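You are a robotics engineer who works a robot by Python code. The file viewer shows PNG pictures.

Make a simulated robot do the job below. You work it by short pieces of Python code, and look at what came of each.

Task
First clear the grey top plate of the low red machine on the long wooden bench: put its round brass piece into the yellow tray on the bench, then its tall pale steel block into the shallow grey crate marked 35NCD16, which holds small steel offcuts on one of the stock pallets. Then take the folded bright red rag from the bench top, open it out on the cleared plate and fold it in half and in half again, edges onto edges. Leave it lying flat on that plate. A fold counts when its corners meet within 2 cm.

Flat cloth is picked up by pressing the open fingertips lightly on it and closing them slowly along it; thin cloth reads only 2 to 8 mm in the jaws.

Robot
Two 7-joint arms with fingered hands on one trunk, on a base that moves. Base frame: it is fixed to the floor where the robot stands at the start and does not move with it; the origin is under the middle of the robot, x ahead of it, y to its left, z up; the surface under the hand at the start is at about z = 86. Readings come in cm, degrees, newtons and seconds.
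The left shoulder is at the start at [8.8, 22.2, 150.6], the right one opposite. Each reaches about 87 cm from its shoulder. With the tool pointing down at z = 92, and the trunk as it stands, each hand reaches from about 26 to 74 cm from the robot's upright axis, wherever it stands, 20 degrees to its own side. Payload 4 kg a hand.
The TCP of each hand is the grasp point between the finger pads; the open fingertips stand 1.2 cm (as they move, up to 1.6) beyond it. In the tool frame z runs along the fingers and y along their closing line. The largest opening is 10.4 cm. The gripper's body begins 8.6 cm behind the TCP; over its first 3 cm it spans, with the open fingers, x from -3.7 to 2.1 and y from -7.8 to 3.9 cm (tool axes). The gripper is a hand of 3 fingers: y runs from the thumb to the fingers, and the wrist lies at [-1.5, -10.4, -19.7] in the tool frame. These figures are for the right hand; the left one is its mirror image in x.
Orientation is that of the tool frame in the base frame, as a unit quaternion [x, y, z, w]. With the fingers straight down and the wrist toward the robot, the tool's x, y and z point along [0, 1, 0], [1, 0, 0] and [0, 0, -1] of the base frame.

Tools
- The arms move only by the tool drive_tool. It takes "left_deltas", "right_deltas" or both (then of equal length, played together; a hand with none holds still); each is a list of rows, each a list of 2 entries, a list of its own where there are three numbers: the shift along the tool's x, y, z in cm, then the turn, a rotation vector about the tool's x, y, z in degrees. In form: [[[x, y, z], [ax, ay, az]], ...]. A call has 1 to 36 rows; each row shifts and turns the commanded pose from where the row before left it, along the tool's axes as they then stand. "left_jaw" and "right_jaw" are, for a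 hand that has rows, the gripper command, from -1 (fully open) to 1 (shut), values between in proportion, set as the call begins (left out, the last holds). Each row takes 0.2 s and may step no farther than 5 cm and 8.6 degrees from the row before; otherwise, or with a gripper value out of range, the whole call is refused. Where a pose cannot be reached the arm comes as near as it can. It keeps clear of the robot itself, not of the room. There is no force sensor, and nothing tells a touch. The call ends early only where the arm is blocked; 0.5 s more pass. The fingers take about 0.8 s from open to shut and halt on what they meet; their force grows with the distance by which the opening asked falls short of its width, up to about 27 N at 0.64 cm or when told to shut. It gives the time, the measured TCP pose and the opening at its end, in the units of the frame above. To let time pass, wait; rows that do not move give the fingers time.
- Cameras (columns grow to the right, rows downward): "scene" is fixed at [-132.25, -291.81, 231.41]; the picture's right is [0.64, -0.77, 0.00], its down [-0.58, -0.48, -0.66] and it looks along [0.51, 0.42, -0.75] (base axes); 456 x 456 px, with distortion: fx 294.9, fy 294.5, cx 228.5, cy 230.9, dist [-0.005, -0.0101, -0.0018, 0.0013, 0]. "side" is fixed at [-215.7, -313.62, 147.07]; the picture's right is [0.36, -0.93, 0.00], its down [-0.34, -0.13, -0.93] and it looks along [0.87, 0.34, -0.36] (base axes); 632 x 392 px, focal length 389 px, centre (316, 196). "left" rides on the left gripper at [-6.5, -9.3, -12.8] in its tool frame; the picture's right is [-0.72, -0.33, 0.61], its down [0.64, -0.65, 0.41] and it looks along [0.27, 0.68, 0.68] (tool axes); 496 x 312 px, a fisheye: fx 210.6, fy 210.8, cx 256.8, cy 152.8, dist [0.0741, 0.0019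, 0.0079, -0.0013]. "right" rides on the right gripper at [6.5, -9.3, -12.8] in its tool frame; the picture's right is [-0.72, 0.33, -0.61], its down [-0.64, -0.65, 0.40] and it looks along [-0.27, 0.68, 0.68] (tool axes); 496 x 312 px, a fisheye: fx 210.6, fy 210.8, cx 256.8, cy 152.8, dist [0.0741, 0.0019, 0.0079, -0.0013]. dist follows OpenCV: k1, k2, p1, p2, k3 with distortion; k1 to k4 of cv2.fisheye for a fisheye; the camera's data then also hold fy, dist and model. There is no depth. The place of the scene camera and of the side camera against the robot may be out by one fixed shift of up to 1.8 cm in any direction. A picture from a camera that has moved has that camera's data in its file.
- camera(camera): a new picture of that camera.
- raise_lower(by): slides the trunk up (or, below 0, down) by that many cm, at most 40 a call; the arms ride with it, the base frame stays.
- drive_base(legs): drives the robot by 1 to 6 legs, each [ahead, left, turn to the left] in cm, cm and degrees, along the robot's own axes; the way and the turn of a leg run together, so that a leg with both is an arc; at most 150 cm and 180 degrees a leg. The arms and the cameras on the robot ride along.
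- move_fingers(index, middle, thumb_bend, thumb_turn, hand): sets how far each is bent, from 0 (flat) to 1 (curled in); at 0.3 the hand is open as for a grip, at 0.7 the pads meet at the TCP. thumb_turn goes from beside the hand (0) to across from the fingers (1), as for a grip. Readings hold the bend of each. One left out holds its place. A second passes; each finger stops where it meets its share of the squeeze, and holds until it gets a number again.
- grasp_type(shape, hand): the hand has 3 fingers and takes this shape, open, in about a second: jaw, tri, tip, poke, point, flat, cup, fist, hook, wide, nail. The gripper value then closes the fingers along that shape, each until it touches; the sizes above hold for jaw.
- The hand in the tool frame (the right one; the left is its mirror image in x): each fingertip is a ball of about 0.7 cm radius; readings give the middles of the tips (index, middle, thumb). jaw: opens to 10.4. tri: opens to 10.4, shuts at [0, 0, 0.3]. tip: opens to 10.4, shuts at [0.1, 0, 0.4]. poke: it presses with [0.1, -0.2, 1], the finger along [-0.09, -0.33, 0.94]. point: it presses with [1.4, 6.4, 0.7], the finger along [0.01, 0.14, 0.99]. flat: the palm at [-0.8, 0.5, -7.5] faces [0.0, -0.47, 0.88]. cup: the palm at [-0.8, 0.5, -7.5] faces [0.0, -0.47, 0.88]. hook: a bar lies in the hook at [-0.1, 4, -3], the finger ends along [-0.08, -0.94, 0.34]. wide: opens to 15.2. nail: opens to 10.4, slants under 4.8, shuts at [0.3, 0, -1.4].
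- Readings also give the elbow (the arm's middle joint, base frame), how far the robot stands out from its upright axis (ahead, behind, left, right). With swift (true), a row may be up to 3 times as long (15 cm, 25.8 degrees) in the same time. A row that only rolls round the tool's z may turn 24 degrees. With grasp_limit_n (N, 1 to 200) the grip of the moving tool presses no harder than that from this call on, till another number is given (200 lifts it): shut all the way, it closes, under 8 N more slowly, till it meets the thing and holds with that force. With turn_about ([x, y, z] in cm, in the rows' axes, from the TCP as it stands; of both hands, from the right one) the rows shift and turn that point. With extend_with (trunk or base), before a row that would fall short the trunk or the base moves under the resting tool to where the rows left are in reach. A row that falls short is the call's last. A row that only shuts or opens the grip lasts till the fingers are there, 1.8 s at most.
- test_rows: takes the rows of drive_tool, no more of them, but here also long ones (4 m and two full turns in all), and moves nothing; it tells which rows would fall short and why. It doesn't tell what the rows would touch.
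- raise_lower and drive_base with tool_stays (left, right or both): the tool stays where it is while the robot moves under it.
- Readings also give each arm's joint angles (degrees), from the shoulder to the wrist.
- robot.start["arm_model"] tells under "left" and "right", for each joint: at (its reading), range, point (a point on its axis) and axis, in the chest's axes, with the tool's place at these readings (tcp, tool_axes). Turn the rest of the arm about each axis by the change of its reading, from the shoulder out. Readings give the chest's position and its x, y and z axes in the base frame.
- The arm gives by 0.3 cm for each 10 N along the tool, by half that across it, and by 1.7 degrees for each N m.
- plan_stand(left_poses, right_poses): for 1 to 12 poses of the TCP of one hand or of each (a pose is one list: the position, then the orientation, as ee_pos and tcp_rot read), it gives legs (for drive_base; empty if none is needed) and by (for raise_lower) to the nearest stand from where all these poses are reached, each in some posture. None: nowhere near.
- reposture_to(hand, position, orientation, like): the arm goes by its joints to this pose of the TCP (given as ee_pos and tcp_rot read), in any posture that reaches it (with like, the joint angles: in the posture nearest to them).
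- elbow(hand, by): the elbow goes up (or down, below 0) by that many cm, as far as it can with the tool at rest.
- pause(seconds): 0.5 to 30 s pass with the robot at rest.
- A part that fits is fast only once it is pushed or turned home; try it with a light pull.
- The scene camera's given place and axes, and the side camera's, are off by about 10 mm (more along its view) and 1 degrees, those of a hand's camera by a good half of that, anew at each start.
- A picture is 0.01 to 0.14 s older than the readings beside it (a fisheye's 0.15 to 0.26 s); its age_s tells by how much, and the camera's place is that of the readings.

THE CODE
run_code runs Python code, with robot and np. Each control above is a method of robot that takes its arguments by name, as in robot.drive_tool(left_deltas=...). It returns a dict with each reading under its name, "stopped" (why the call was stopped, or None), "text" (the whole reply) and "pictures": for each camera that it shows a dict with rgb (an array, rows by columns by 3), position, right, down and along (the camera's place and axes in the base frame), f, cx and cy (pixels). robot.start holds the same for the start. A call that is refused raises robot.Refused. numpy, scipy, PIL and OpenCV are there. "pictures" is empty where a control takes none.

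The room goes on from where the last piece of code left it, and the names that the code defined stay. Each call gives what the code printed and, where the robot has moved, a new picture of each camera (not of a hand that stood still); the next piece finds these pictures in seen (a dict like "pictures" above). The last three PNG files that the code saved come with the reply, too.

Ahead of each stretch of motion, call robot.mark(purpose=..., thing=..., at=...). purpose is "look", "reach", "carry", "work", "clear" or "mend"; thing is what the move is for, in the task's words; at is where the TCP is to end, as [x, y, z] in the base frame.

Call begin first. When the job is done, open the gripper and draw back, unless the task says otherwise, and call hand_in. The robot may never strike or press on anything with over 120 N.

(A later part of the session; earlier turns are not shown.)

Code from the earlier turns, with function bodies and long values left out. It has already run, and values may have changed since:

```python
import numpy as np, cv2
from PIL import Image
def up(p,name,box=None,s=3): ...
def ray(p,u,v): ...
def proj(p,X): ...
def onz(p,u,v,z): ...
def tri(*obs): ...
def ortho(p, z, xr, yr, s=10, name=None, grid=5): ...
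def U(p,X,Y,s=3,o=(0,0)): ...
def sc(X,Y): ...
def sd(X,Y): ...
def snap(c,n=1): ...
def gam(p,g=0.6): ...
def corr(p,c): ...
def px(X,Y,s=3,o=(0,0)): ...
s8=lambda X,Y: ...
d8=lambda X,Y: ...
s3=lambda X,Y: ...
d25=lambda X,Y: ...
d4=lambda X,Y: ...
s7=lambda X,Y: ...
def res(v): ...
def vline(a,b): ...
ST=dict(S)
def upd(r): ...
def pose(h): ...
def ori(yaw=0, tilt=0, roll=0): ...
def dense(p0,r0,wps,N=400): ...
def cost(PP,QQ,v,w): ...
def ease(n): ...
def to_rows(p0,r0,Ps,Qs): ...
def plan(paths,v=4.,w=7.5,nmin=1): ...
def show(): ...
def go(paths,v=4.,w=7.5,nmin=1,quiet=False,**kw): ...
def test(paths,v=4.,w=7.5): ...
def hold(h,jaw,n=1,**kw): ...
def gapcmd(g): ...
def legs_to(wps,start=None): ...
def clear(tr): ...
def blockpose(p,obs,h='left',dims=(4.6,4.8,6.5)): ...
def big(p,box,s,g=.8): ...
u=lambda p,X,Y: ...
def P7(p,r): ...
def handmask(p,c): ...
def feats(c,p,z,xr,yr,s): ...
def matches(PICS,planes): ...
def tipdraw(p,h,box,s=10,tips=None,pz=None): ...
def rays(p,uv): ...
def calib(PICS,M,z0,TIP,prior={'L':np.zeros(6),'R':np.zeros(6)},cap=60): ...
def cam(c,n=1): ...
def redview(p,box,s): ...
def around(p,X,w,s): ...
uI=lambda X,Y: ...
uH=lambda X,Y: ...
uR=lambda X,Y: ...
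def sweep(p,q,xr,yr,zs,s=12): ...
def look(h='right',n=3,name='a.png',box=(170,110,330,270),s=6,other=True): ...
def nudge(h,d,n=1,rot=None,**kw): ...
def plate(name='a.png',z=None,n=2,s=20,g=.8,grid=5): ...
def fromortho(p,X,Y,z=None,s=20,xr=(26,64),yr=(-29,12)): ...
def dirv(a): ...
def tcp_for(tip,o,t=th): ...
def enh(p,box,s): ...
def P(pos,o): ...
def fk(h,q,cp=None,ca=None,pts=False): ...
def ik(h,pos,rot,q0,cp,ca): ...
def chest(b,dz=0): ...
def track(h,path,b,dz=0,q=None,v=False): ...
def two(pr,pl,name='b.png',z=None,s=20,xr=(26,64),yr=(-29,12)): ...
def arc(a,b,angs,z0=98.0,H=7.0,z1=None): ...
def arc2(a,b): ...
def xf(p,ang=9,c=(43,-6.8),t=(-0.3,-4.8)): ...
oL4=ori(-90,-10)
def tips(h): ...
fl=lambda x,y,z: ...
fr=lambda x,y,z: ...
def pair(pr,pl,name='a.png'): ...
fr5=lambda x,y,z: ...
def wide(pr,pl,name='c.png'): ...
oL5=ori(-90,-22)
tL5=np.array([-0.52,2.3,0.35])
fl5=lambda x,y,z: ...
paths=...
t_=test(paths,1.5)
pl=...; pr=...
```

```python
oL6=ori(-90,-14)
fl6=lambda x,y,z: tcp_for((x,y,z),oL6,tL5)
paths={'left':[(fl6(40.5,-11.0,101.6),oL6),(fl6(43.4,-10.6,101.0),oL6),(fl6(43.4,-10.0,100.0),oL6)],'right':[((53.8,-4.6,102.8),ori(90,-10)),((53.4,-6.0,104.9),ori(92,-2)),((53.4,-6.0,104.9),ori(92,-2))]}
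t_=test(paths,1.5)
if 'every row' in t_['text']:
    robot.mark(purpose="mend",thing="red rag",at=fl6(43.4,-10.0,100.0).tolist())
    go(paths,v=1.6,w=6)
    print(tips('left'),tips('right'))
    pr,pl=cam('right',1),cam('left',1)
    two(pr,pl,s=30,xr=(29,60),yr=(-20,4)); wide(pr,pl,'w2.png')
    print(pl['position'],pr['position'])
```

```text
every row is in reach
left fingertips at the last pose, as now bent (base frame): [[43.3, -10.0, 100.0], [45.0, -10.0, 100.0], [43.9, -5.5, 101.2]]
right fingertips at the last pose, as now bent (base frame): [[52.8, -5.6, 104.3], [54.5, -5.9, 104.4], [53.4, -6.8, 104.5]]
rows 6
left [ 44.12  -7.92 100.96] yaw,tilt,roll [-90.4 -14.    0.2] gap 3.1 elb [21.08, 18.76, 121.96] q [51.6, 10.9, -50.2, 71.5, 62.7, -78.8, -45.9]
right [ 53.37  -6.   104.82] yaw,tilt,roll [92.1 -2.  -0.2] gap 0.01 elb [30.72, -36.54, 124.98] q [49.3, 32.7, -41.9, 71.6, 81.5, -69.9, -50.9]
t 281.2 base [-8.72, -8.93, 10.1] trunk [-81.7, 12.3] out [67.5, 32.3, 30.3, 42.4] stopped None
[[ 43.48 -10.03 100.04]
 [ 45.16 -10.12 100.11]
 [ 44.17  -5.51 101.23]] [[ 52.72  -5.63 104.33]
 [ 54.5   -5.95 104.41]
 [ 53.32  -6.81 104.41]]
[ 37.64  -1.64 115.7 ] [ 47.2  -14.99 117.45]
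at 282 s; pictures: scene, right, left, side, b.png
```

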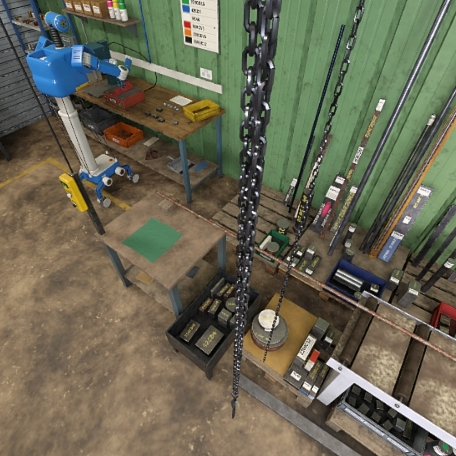

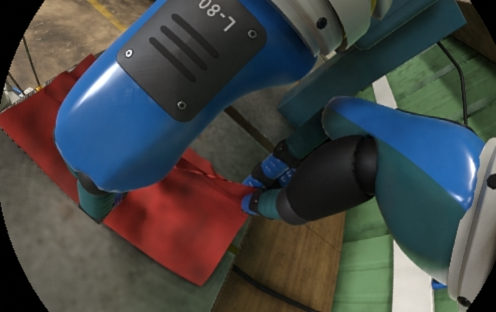

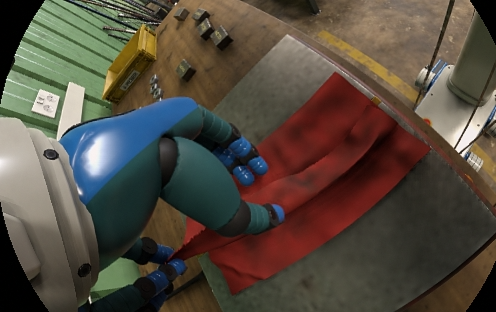

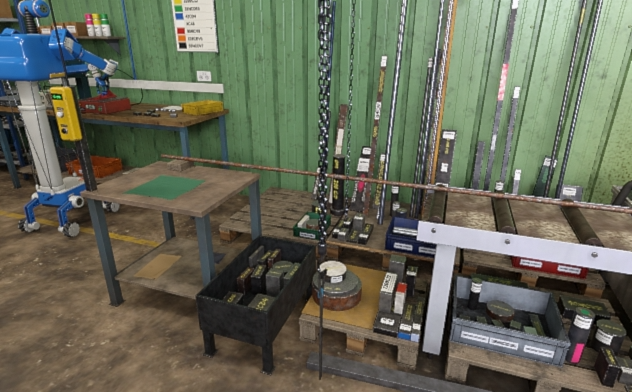

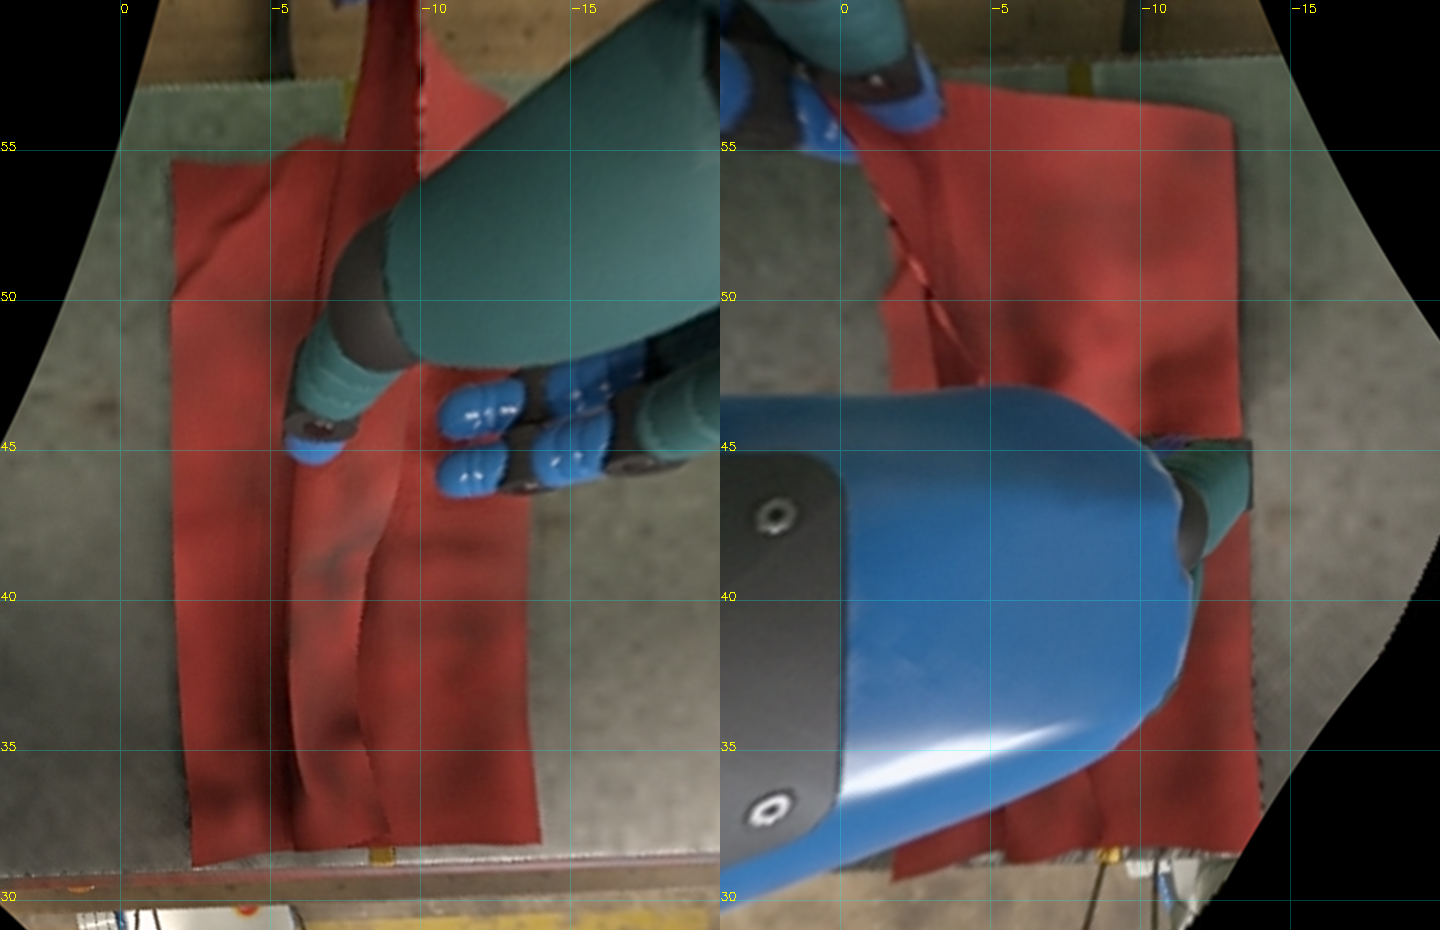

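```python
robot.mark(purpose="mend",thing="red rag",at=fl6(43.4,-7.2,101.1).tolist())
go({'left':[(fl6(43.4,-8.2,100.2),oL6),(fl6(43.4,-7.2,100.8),oL6)]},v=1.2)
plA=cam('left',1)
nudge('left',[0,0,0.25],1,left_jaw=1,grasp_limit_n=3); hold('left',1,1); show()
print(tips('left'))
pr,pl=cam('right',1),cam('left',1)
two(pr,pl,s=30,xr=(29,60),yr=(-20,4))
Image.fromarray(np.hstack([np.array(redview(p,(130,90,410,312),3)) for p in (plA,pl)])).save('w3.png')
```

```text
rows 4
left [ 43.78  -4.91 101.57] yaw,tilt,roll [-90. -14.   0.] gap 3.1 elb [20.56, 21.36, 121.84] q [50.1, 15.0, -48.9, 75.9, 63.7, -80.4, -46.0]
right [ 53.37  -5.97 104.8 ] yaw,tilt,roll [92.1 -2.1  0. ] gap 0.01 elb [30.3, -36.53, 124.91] q [49.4, 32.6, -42.0, 71.6, 81.5, -70.0, -50.8]
t 283.1 base [-8.72, -8.93, 10.1] trunk [-81.7, 12.3] out [67.6, 32.3, 32.2, 42.3] stopped None
left [ 43.73  -5.02 101.82] yaw,tilt,roll [-90.  -14.1   0. ] gap 0.0 elb [20.36, 21.11, 122.0] q [50.2, 15.0, -48.8, 76.1, 63.7, -80.6, -45.8]
right [ 53.37  -5.97 104.8 ] yaw,tilt,roll [92.1 -2.1  0. ] gap 0.01 elb [30.3, -36.53, 124.91] q [49.4, 32.6, -42.0, 71.6, 81.5, -70.0, -50.8]
t 284.7 base [-8.72, -8.93, 10.1] trunk [-81.7, 12.3] out [67.6, 32.3, 32.2, 42.3] stopped None
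[[ 43.08  -5.31 101.28]
 [ 44.85  -5.09 101.33]
 [ 43.87  -4.09 101.63]]
at 285 s; pictures: scene, left, side, b.png, w3.png
```

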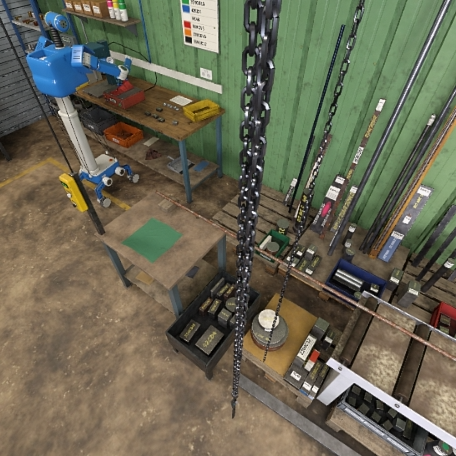

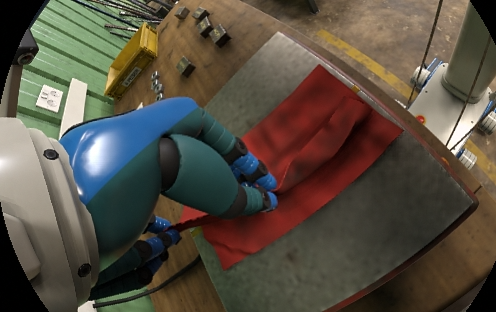

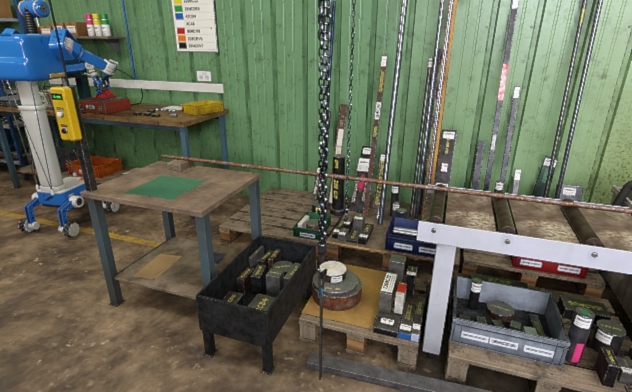

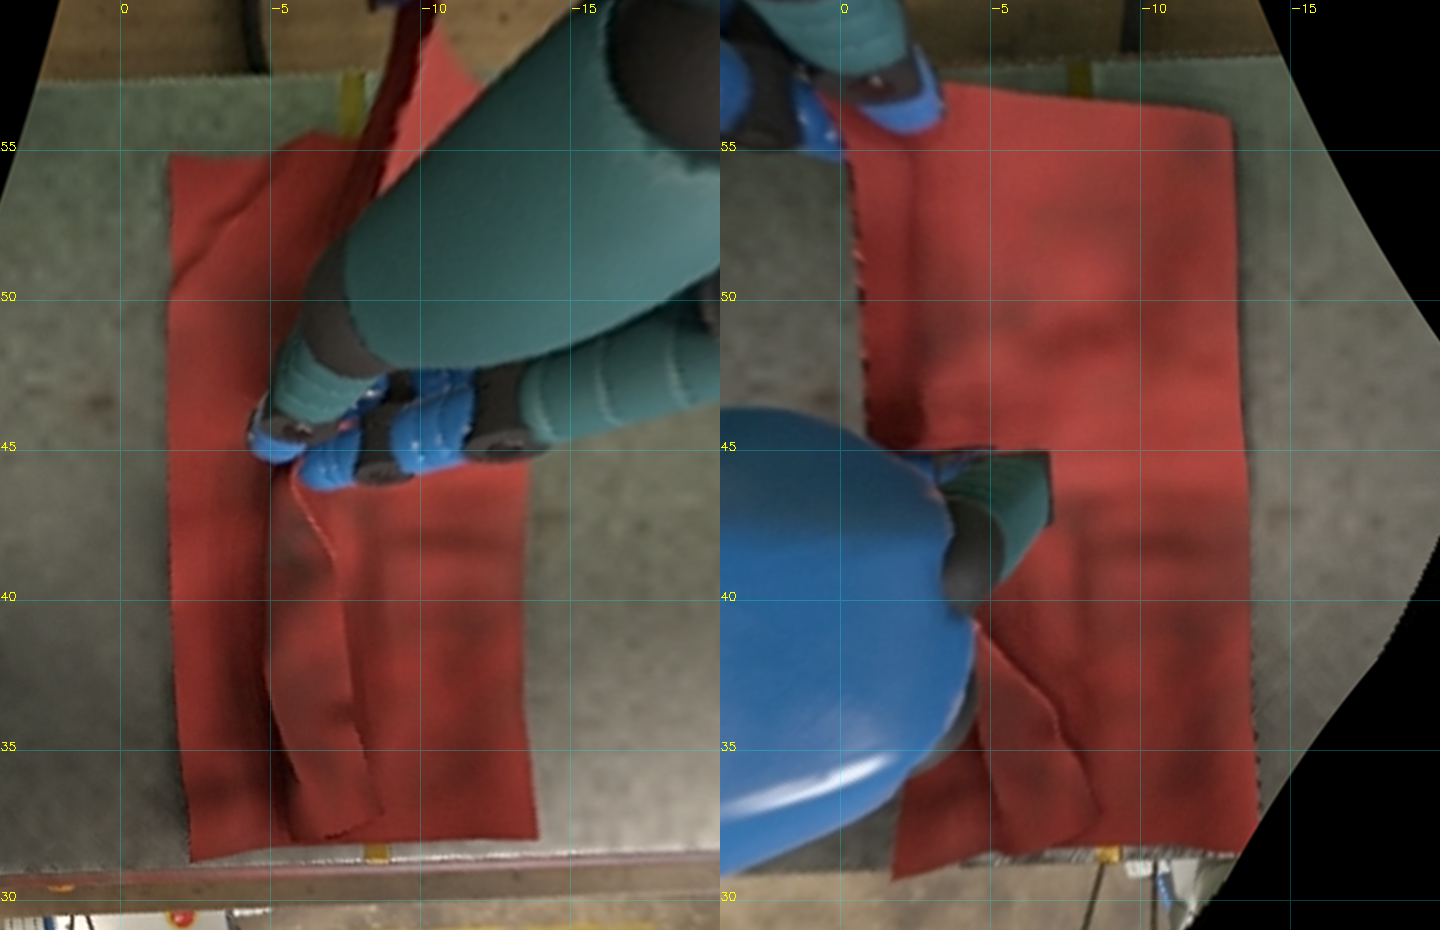

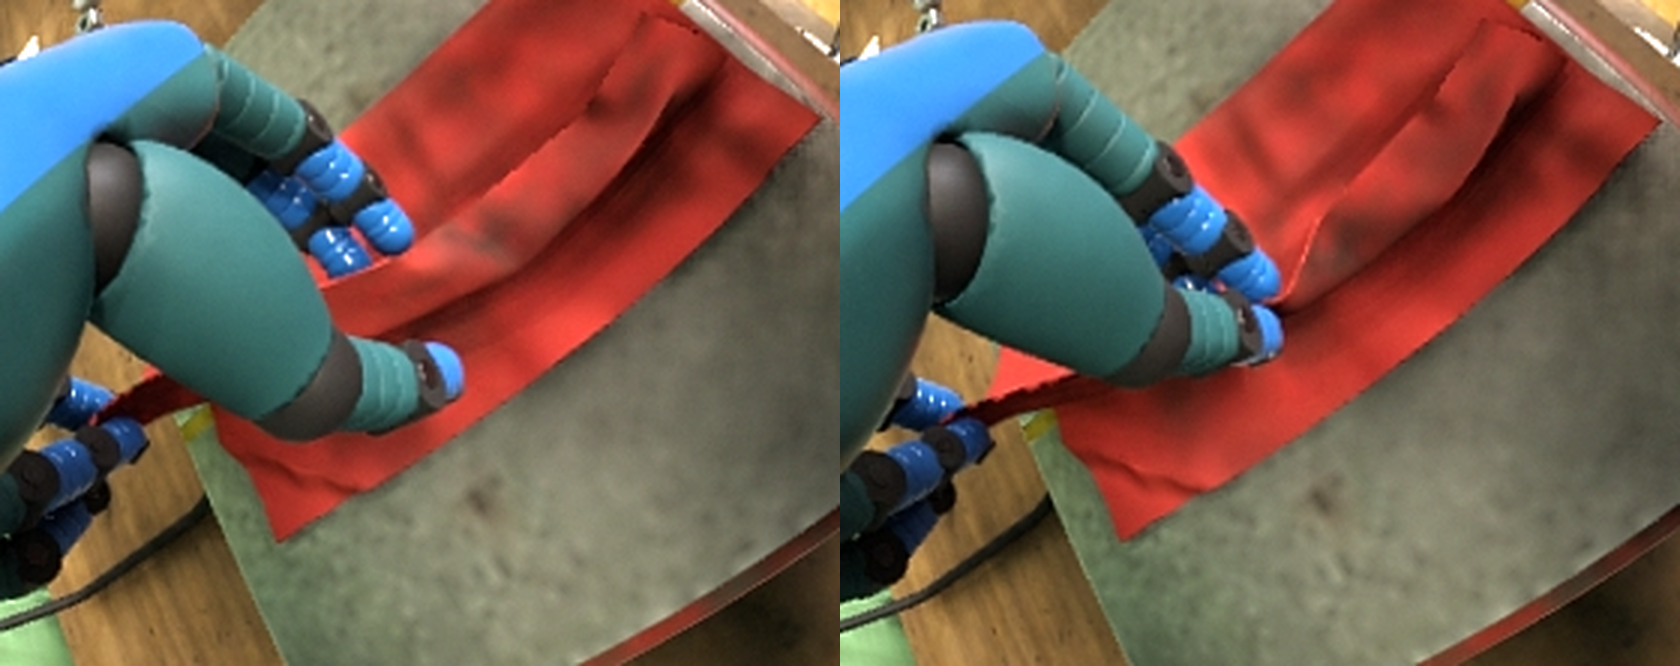

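```python
oL7=ori(-91,-8)
robot.mark(purpose="mend",thing="red rag",at=[34.0,-6.2,103.0])
go({'left':[((43.3,-5.5,102.9),oL7),((39.0,-5.8,103.0),oL7)]},v=1.0,left_jaw=1,grasp_limit_n=1)
pr,pl=cam('right',1),cam('left',1)
two(pr,pl,s=30,xr=(29,60),yr=(-20,4)); wide(pr,pl,'w4.png')
```

```text
rows 7
left [ 38.91  -5.81 102.92] yaw,tilt,roll [-90.9  -7.8  -0.2] gap 0.0 elb [17.49, 24.12, 119.47] q [43.3, 19.2, -47.1, 89.9, 65.3, -80.5, -42.6]
right [ 53.38  -5.96 104.81] yaw,tilt,roll [92.1 -2.1  0. ] gap 0.01 elb [30.33, -36.59, 124.95] q [49.4, 32.6, -42.0, 71.5, 81.5, -70.0, -50.9]
t 286.7 base [-8.72, -8.93, 10.1] trunk [-81.7, 12.3] out [67.6, 32.3, 35.2, 42.3] stopped None
at 287 s; pictures: scene, left, side, b.png
```

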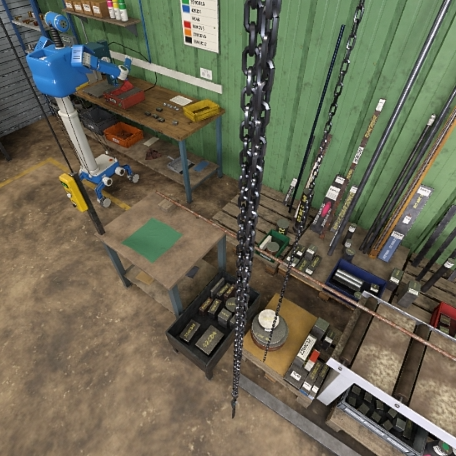

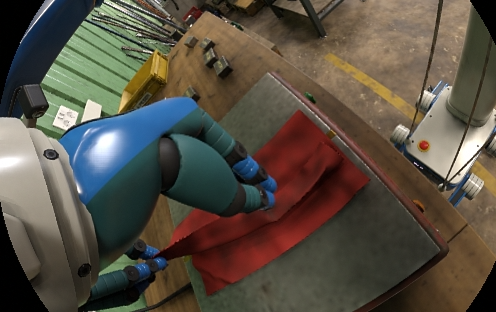

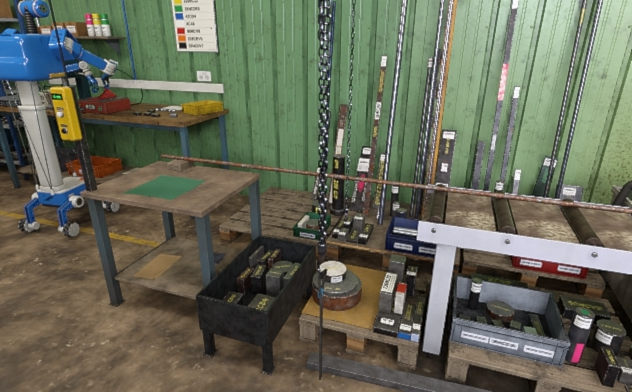

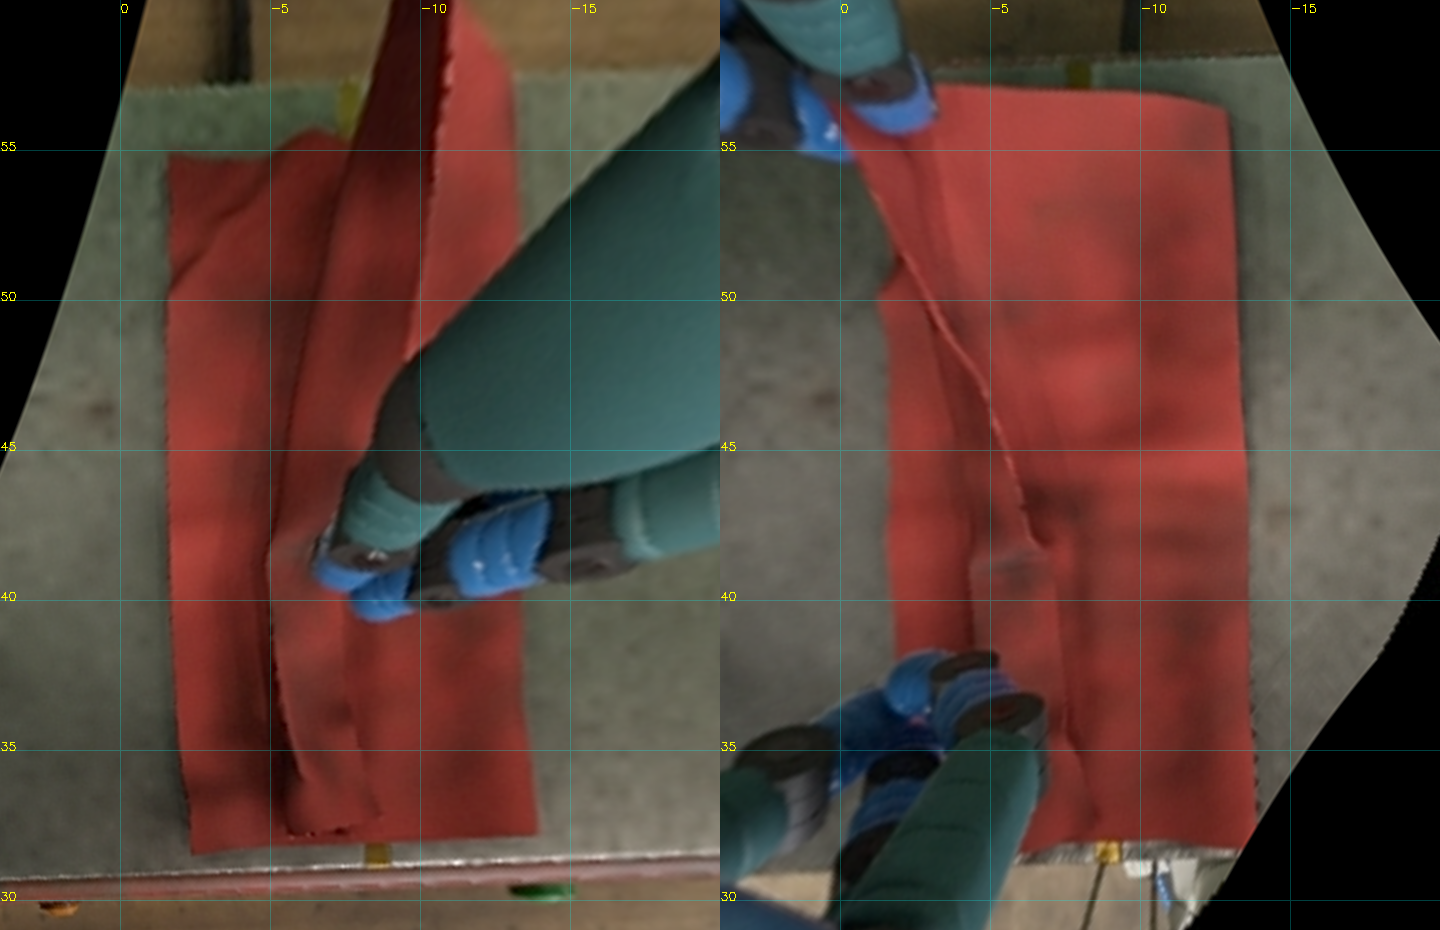

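```python
pr,pl=cam('right',3),cam('left',3)
two(pr,pl,s=45,xr=(30,53),yr=(-14,2))
print(pl['position'],pr['position'],tips('left'))
```

```text
[ 32.78   2.11 116.92] [ 47.18 -14.95 117.45] [[ 38.38  -6.03 102.58]
 [ 40.02  -6.1  102.43]
 [ 39.08  -5.03 102.62]]
at 291 s; pictures: b.png
```

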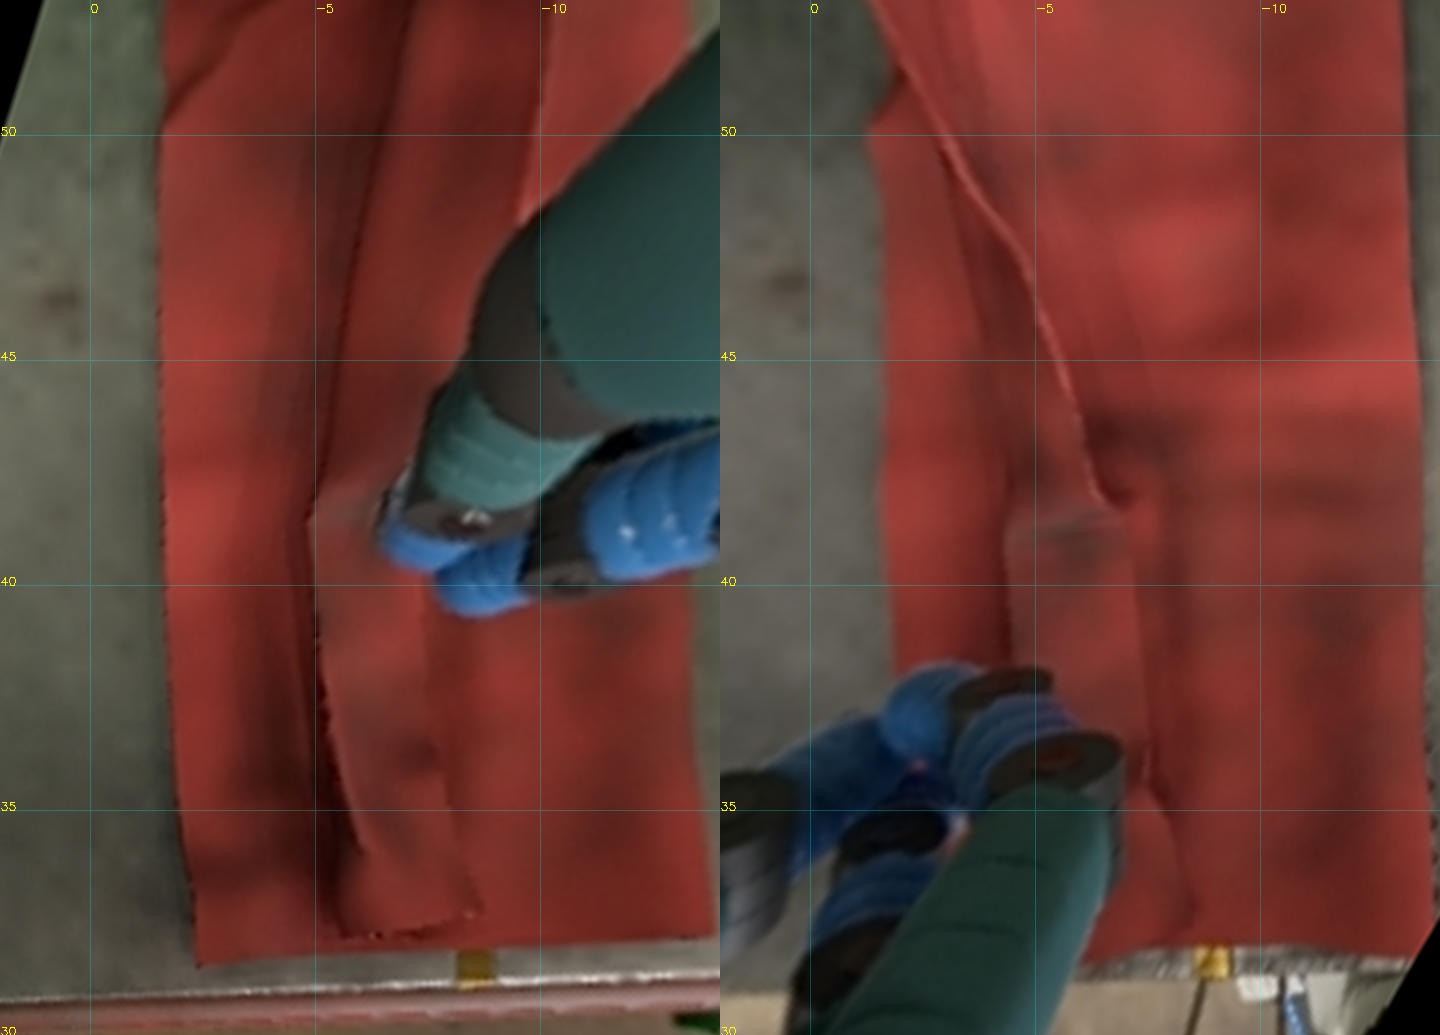

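```python
oL8=ori(-90,-22)
fl8=lambda x,y,z: tcp_for((x,y,z),oL8,tL5)
paths={'left':[(fl6(41.0,-9.2,102.0),oL6),(fl6(43.8,-9.7,100.6),oL6),(fl6(43.8,-8.9,98.95),oL6),(fl6(43.8,-6.4,98.95),oL6)]}
t_=test(paths,1.5)
if 'every row' in t_['text']:
    robot.mark(purpose="mend",thing="red rag",at=fl8(39.5,-6.2,98.15).tolist())
    go(paths,v=1.5,w=6,left_jaw=gapcmd(3.1),grasp_limit_n=5); print(tips('left'))
    plA=cam('left',1)
    go({'left':[(fl6(42.0,-6.1,98.4),oL6),(fl8(39.5,-6.1,98.15),oL8)]},v=1.0,w=4); print(tips('left'))
    pr,pl=cam('right',1),cam('left',1)
    two(pr,pl,s=30,xr=(29,60),yr=(-20,4))
    Image.fromarray(np.hstack([np.array(redview(p,(170,80,400,300),4)) for p in (plA,pl)])).save('w5.png')
```

```text
every row is in reach
left fingertips at the last pose, as now bent (base frame): [[43.8, -4.3, 99.6], [45.4, -4.5, 99.6], [44.6, -3.5, 99.8]]
rows 9
left [ 44.45  -4.19 100.03] yaw,tilt,roll [-90.1 -14.1  -0.1] gap 3.03 elb [20.59, 21.13, 121.61] q [49.8, 14.6, -48.9, 72.6, 63.7, -79.1, -48.9]
right [ 53.38  -5.97 104.8 ] yaw,tilt,roll [92.1 -2.1  0. ] gap 0.01 elb [30.55, -36.61, 125.01] q [49.4, 32.6, -42.0, 71.6, 81.5, -70.0, -50.8]
t 295.4 base [-8.72, -8.93, 10.1] trunk [-81.7, 12.3] out [67.6, 32.3, 32.1, 42.3] stopped None
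[[ 43.85  -6.17  99.06]
 [ 45.54  -6.18  99.12]
 [ 44.42  -1.84 100.29]]
rows 6
left [39.88 -4.27 99.37] yaw,tilt,roll [-89.7 -21.8   0.1] gap 3.03 elb [19.28, 21.73, 120.41] q [47.5, 16.1, -54.1, 82.7, 57.1, -83.6, -38.6]
right [ 53.38  -5.98 104.8 ] yaw,tilt,roll [92.1 -2.1  0. ] gap 0.01 elb [30.55, -36.61, 125.01] q [49.4, 32.6, -42.0, 71.5, 81.5, -70.0, -50.9]
t 297.1 base [-8.72, -8.93, 10.1] trunk [-81.7, 12.3] out [67.6, 32.3, 32.6, 42.3] stopped None
[[39.3  -6.11 98.14]
 [40.99 -6.12 98.21]
 [39.84 -1.98 99.94]]
at 297 s; pictures: scene, left, side, b.png, w5.png
```

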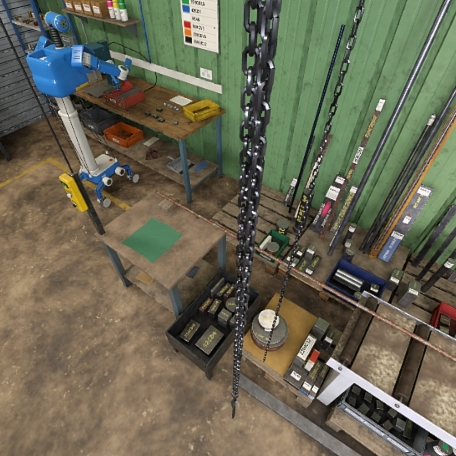

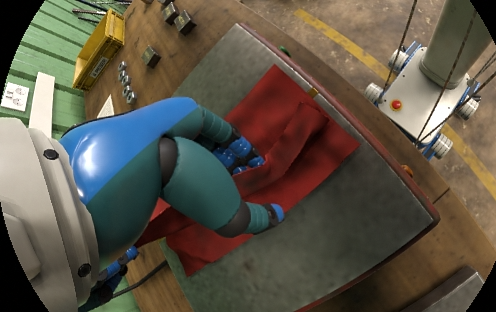

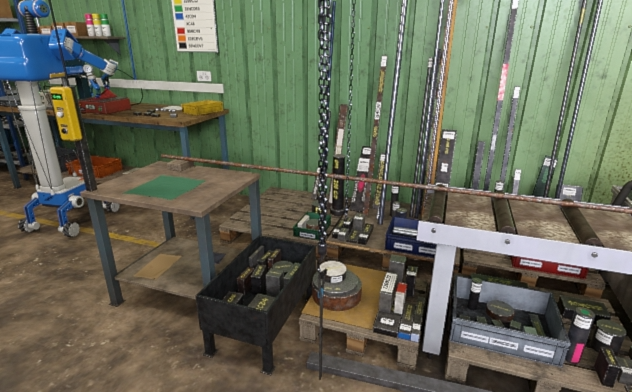

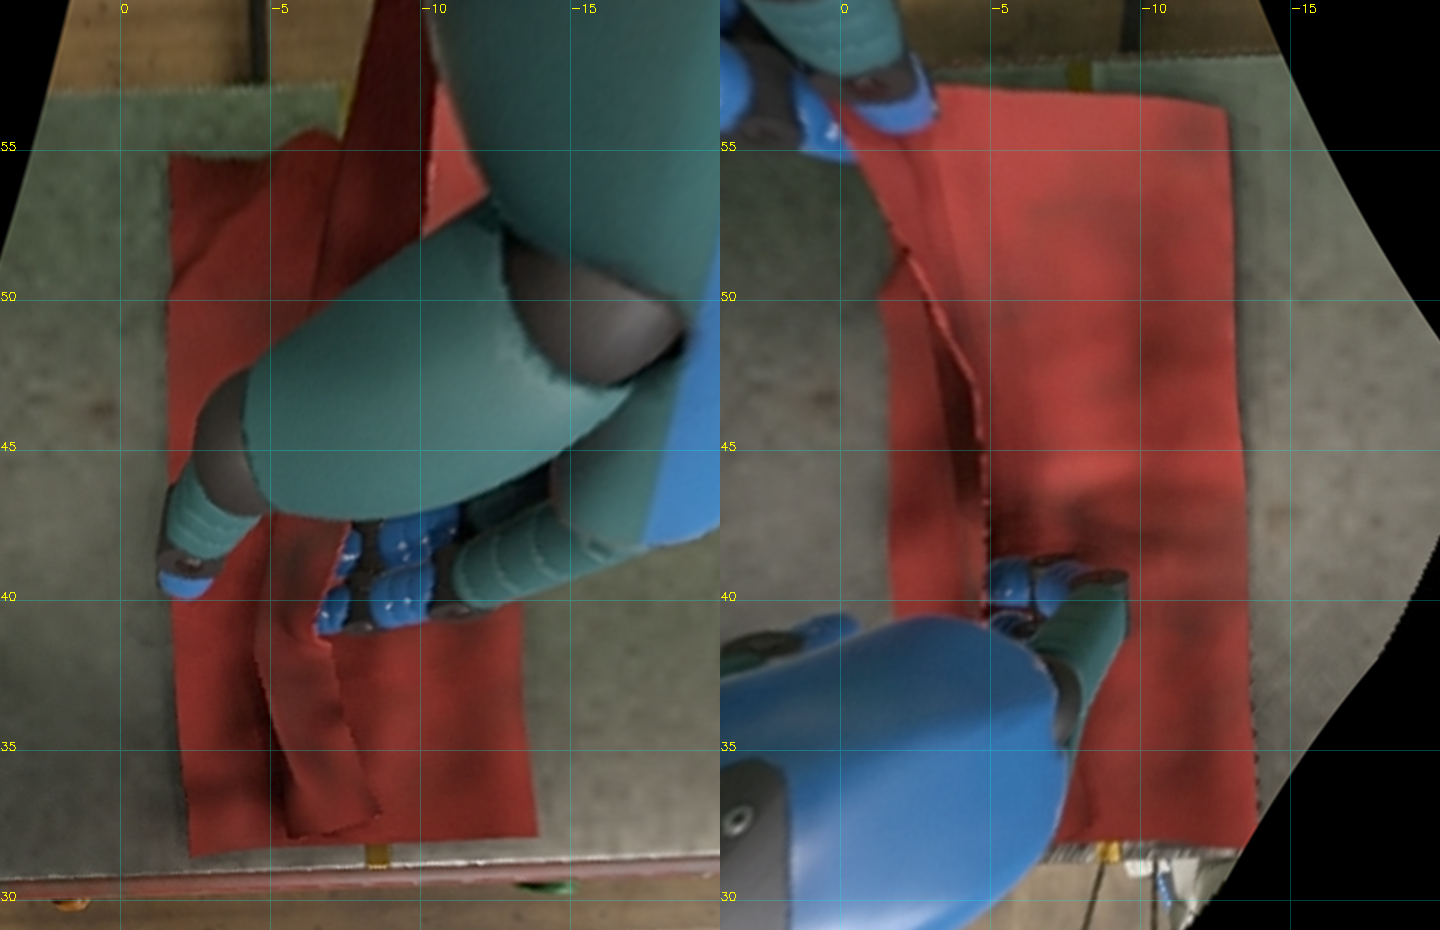

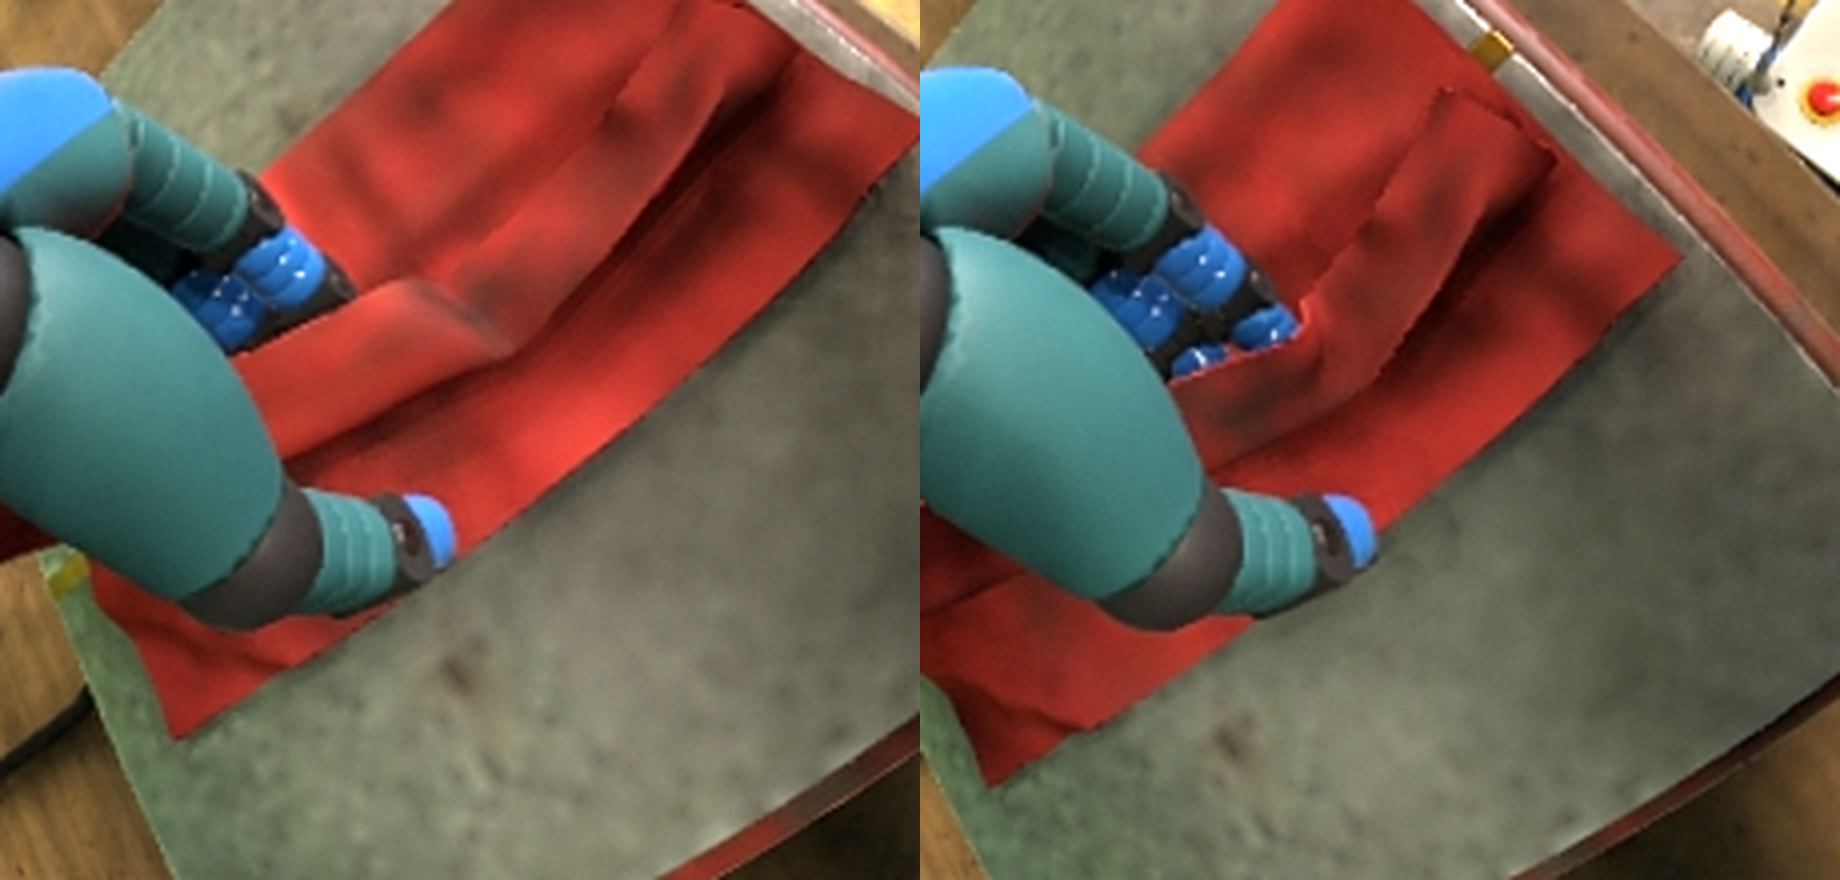

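```python
robot.mark(purpose="mend",thing="red rag",at=fl8(33.6,-6.5,98.0).tolist())
go({'left':[(fl8(38.5,-6.0,98.0),oL8),(fl8(36.0,-6.15,97.98),oL8)]},v=0.9,quiet=True); print(tips('left'))
plA=cam('left',1)
go({'left':[(fl8(33.7,-6.5,97.98),oL8)]},v=0.9); print(tips('left'))
pr,pl=cam('right',1),cam('left',1)
two(pr,pl,s=30,xr=(29,60),yr=(-20,4))
Image.fromarray(np.hstack([np.array(redview(p,(170,80,400,300),4)) for p in (plA,pl)])).save('w6.png')
```

```text
[[36.18 -5.99 97.84]
 [37.87 -6.01 97.92]
 [36.75 -1.87 99.66]]
rows 4
left [33.97 -4.3  99.1 ] yaw,tilt,roll [-89.8 -22.1  -0.4] gap 3.03 elb [16.74, 24.09, 118.58] q [42.1, 19.6, -56.5, 95.9, 54.1, -86.2, -31.1]
right [ 53.37  -5.96 104.8 ] yaw,tilt,roll [92.1 -2.1  0. ] gap 0.01 elb [30.67, -36.63, 125.2] q [49.4, 32.6, -42.0, 71.5, 81.5, -70.0, -50.9]
t 299.9 base [-8.72, -8.93, 10.1] trunk [-81.7, 12.3] out [67.6, 32.3, 34.7, 42.3] stopped None
[[33.38 -6.13 97.86]
 [35.07 -6.14 97.92]
 [33.94 -2.01 99.69]]
at 300 s; pictures: scene, left, side, b.png, w6.png
```

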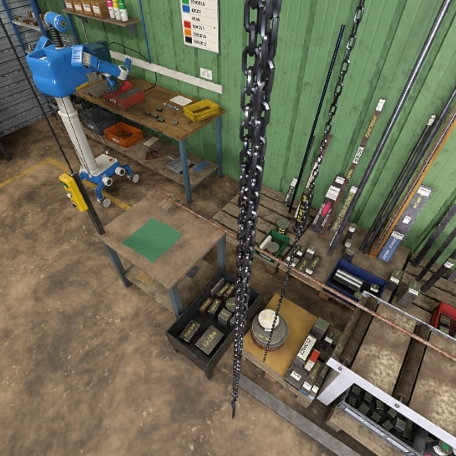

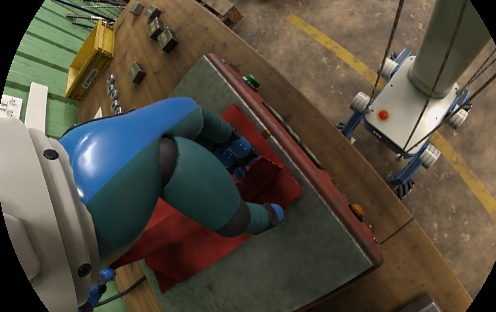

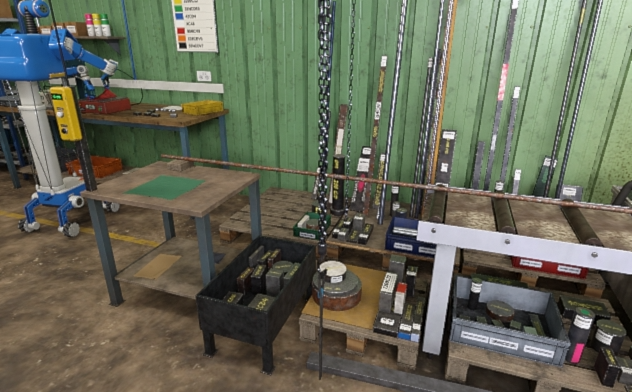

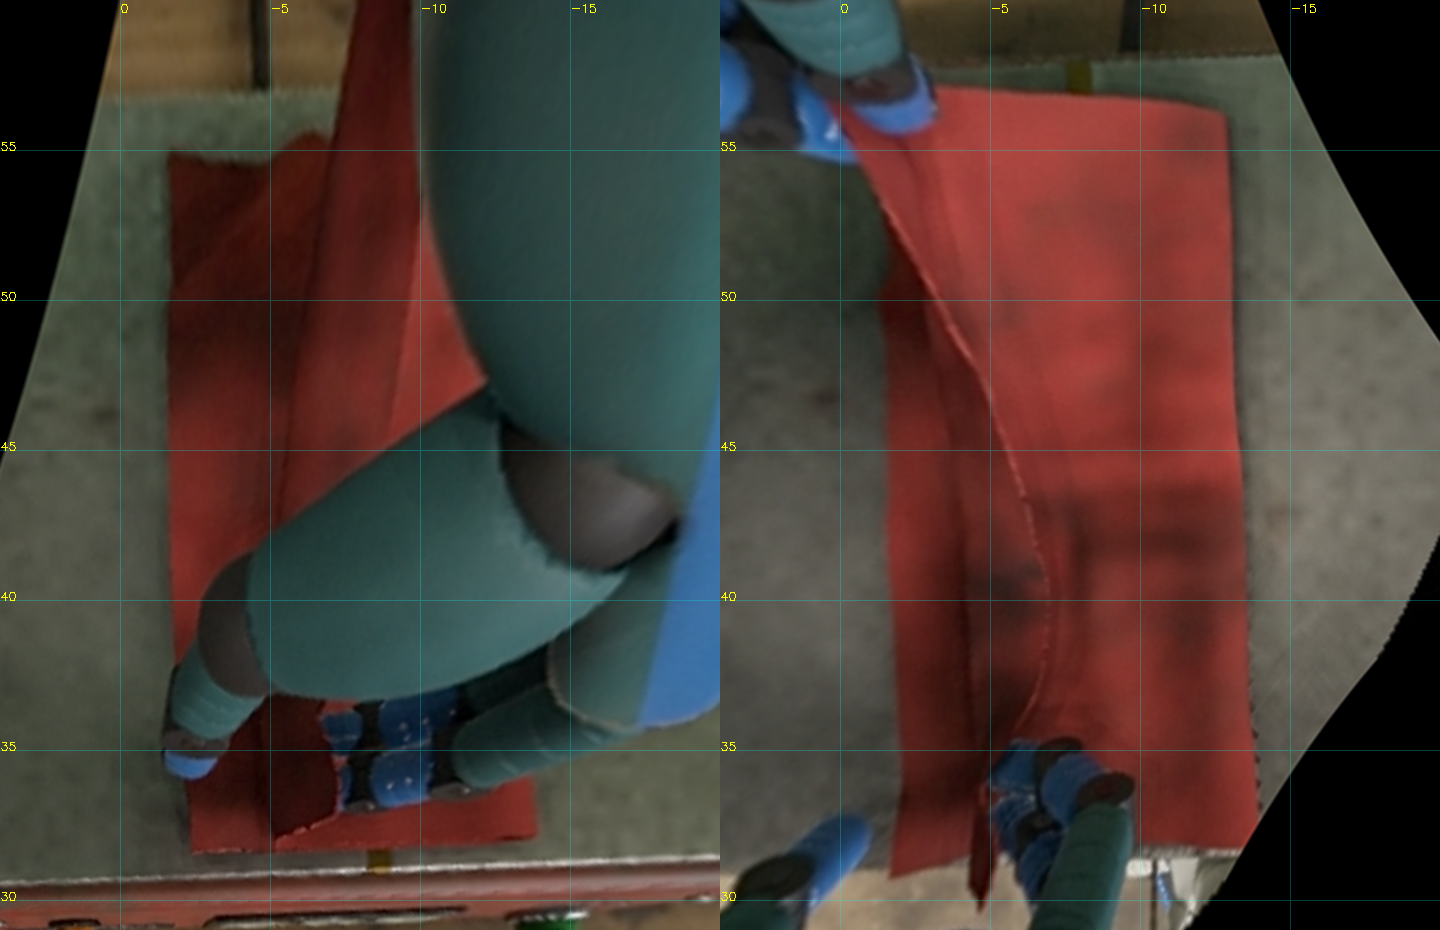

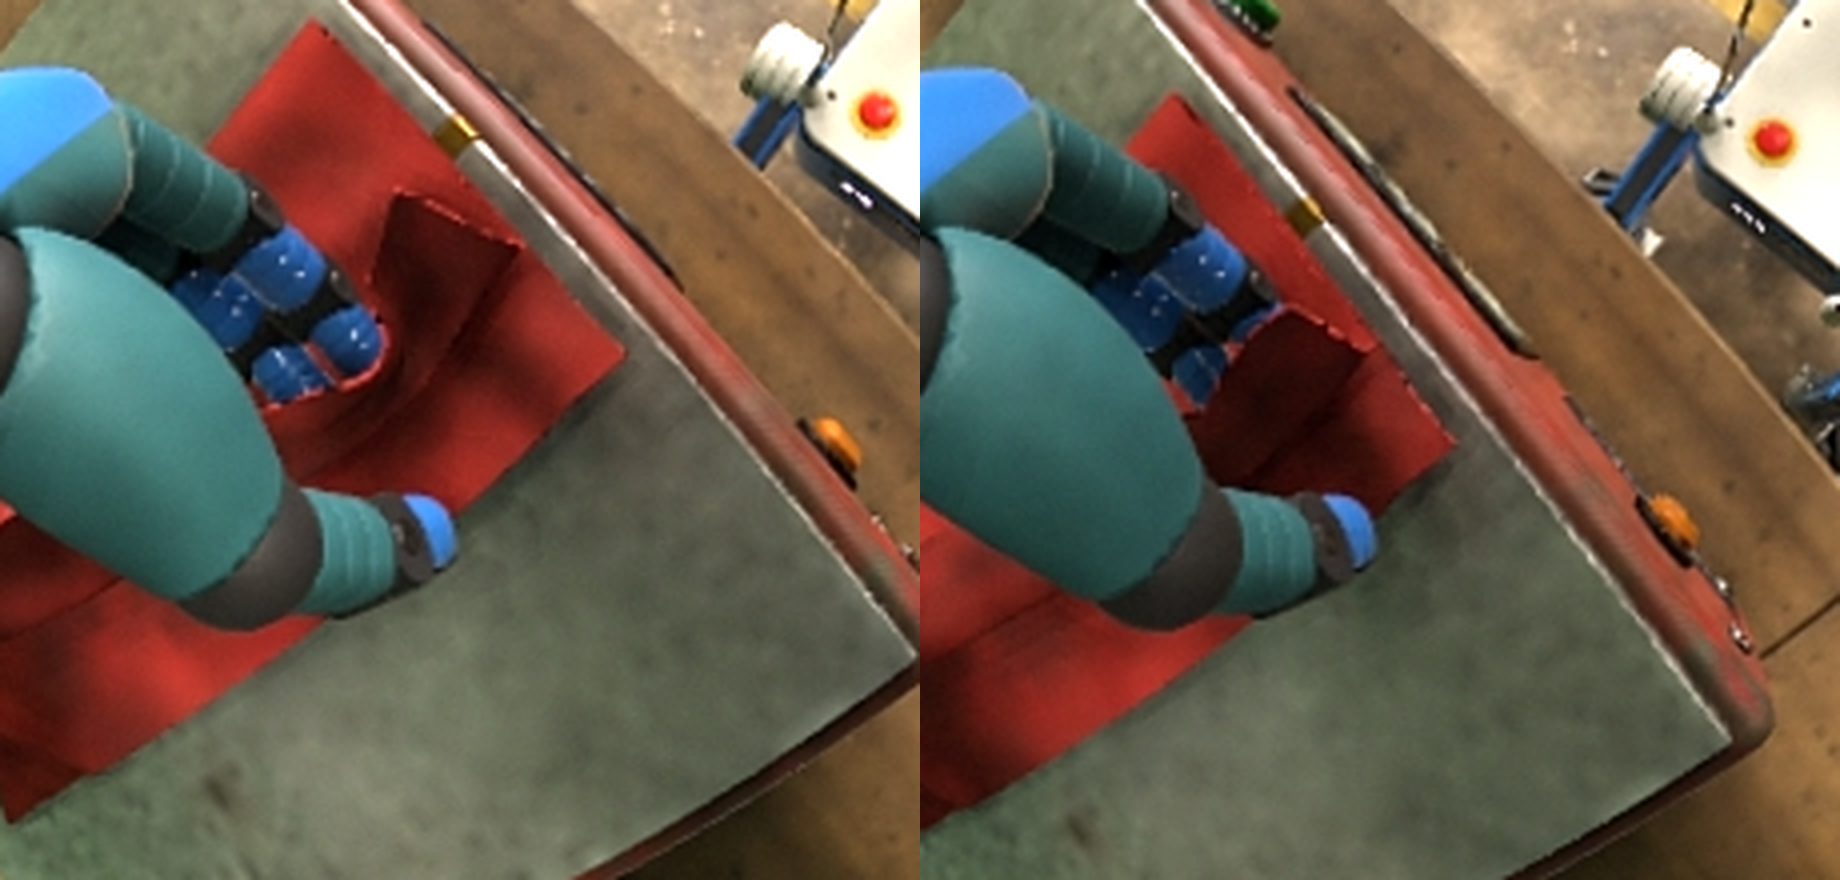

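```python
robot.mark(purpose="mend",thing="red rag",at=[33.8,-5.5,98.85])
p0=pose('left')[0]
nudge('left',np.array([33.8,-5.35,98.85])-p0,6,left_jaw=1,grasp_limit_n=5); show(); print(tips('left'))
if ST['left_finger_gap']>0.3: hold('left',1,1)
plA=cam('left',1)
go({'left':[((33.7,-5.2,100.3),ori(-90,-12))]},v=0.8,w=5)
pr,pl=cam('right',1),cam('left',1)
two(pr,pl,s=30,xr=(29,60),yr=(-20,4))
Image.fromarray(np.hstack([np.array(redview(p,(170,80,400,300),4)) for p in (plA,pl)])).save('w7.png')
```

```text
left [33.93 -5.4  98.92] yaw,tilt,roll [-89.8 -22.1  -0.4] gap 0.0 elb [16.96, 23.1, 118.65] q [42.4, 18.1, -57.2, 94.9, 53.5, -85.9, -30.4]
right [ 53.37  -5.97 104.81] yaw,tilt,roll [92.1 -2.1  0. ] gap 0.01 elb [30.67, -36.63, 125.2] q [49.4, 32.6, -42.0, 71.5, 81.5, -70.0, -50.9]
t 301.5 base [-8.72, -8.93, 10.1] trunk [-81.7, 12.3] out [67.6, 32.3, 33.8, 42.3] stopped None
[[33.16 -5.64 98.48]
 [35.05 -5.29 98.49]
 [33.9  -4.42 98.96]]
rows 3
left [ 33.62  -5.26 100.24] yaw,tilt,roll [-90.1 -11.9   0.3] gap 0.0 elb [14.6, 25.7, 117.81] q [38.0, 22.4, -52.2, 100.2, 58.4, -80.8, -34.9]
right [ 53.24  -5.89 104.92] yaw,tilt,roll [92.1 -2.1  0. ] gap 0.01 elb [30.67, -36.63, 125.2] q [49.4, 32.6, -42.0, 71.4, 81.5, -70.0, -50.9]
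t 302.6 base [-8.72, -8.93, 10.1] trunk [-81.7, 12.3] out [67.6, 32.3, 37.0, 42.2] stopped None
at 303 s; pictures: scene, left, side, b.png, w7.png
```

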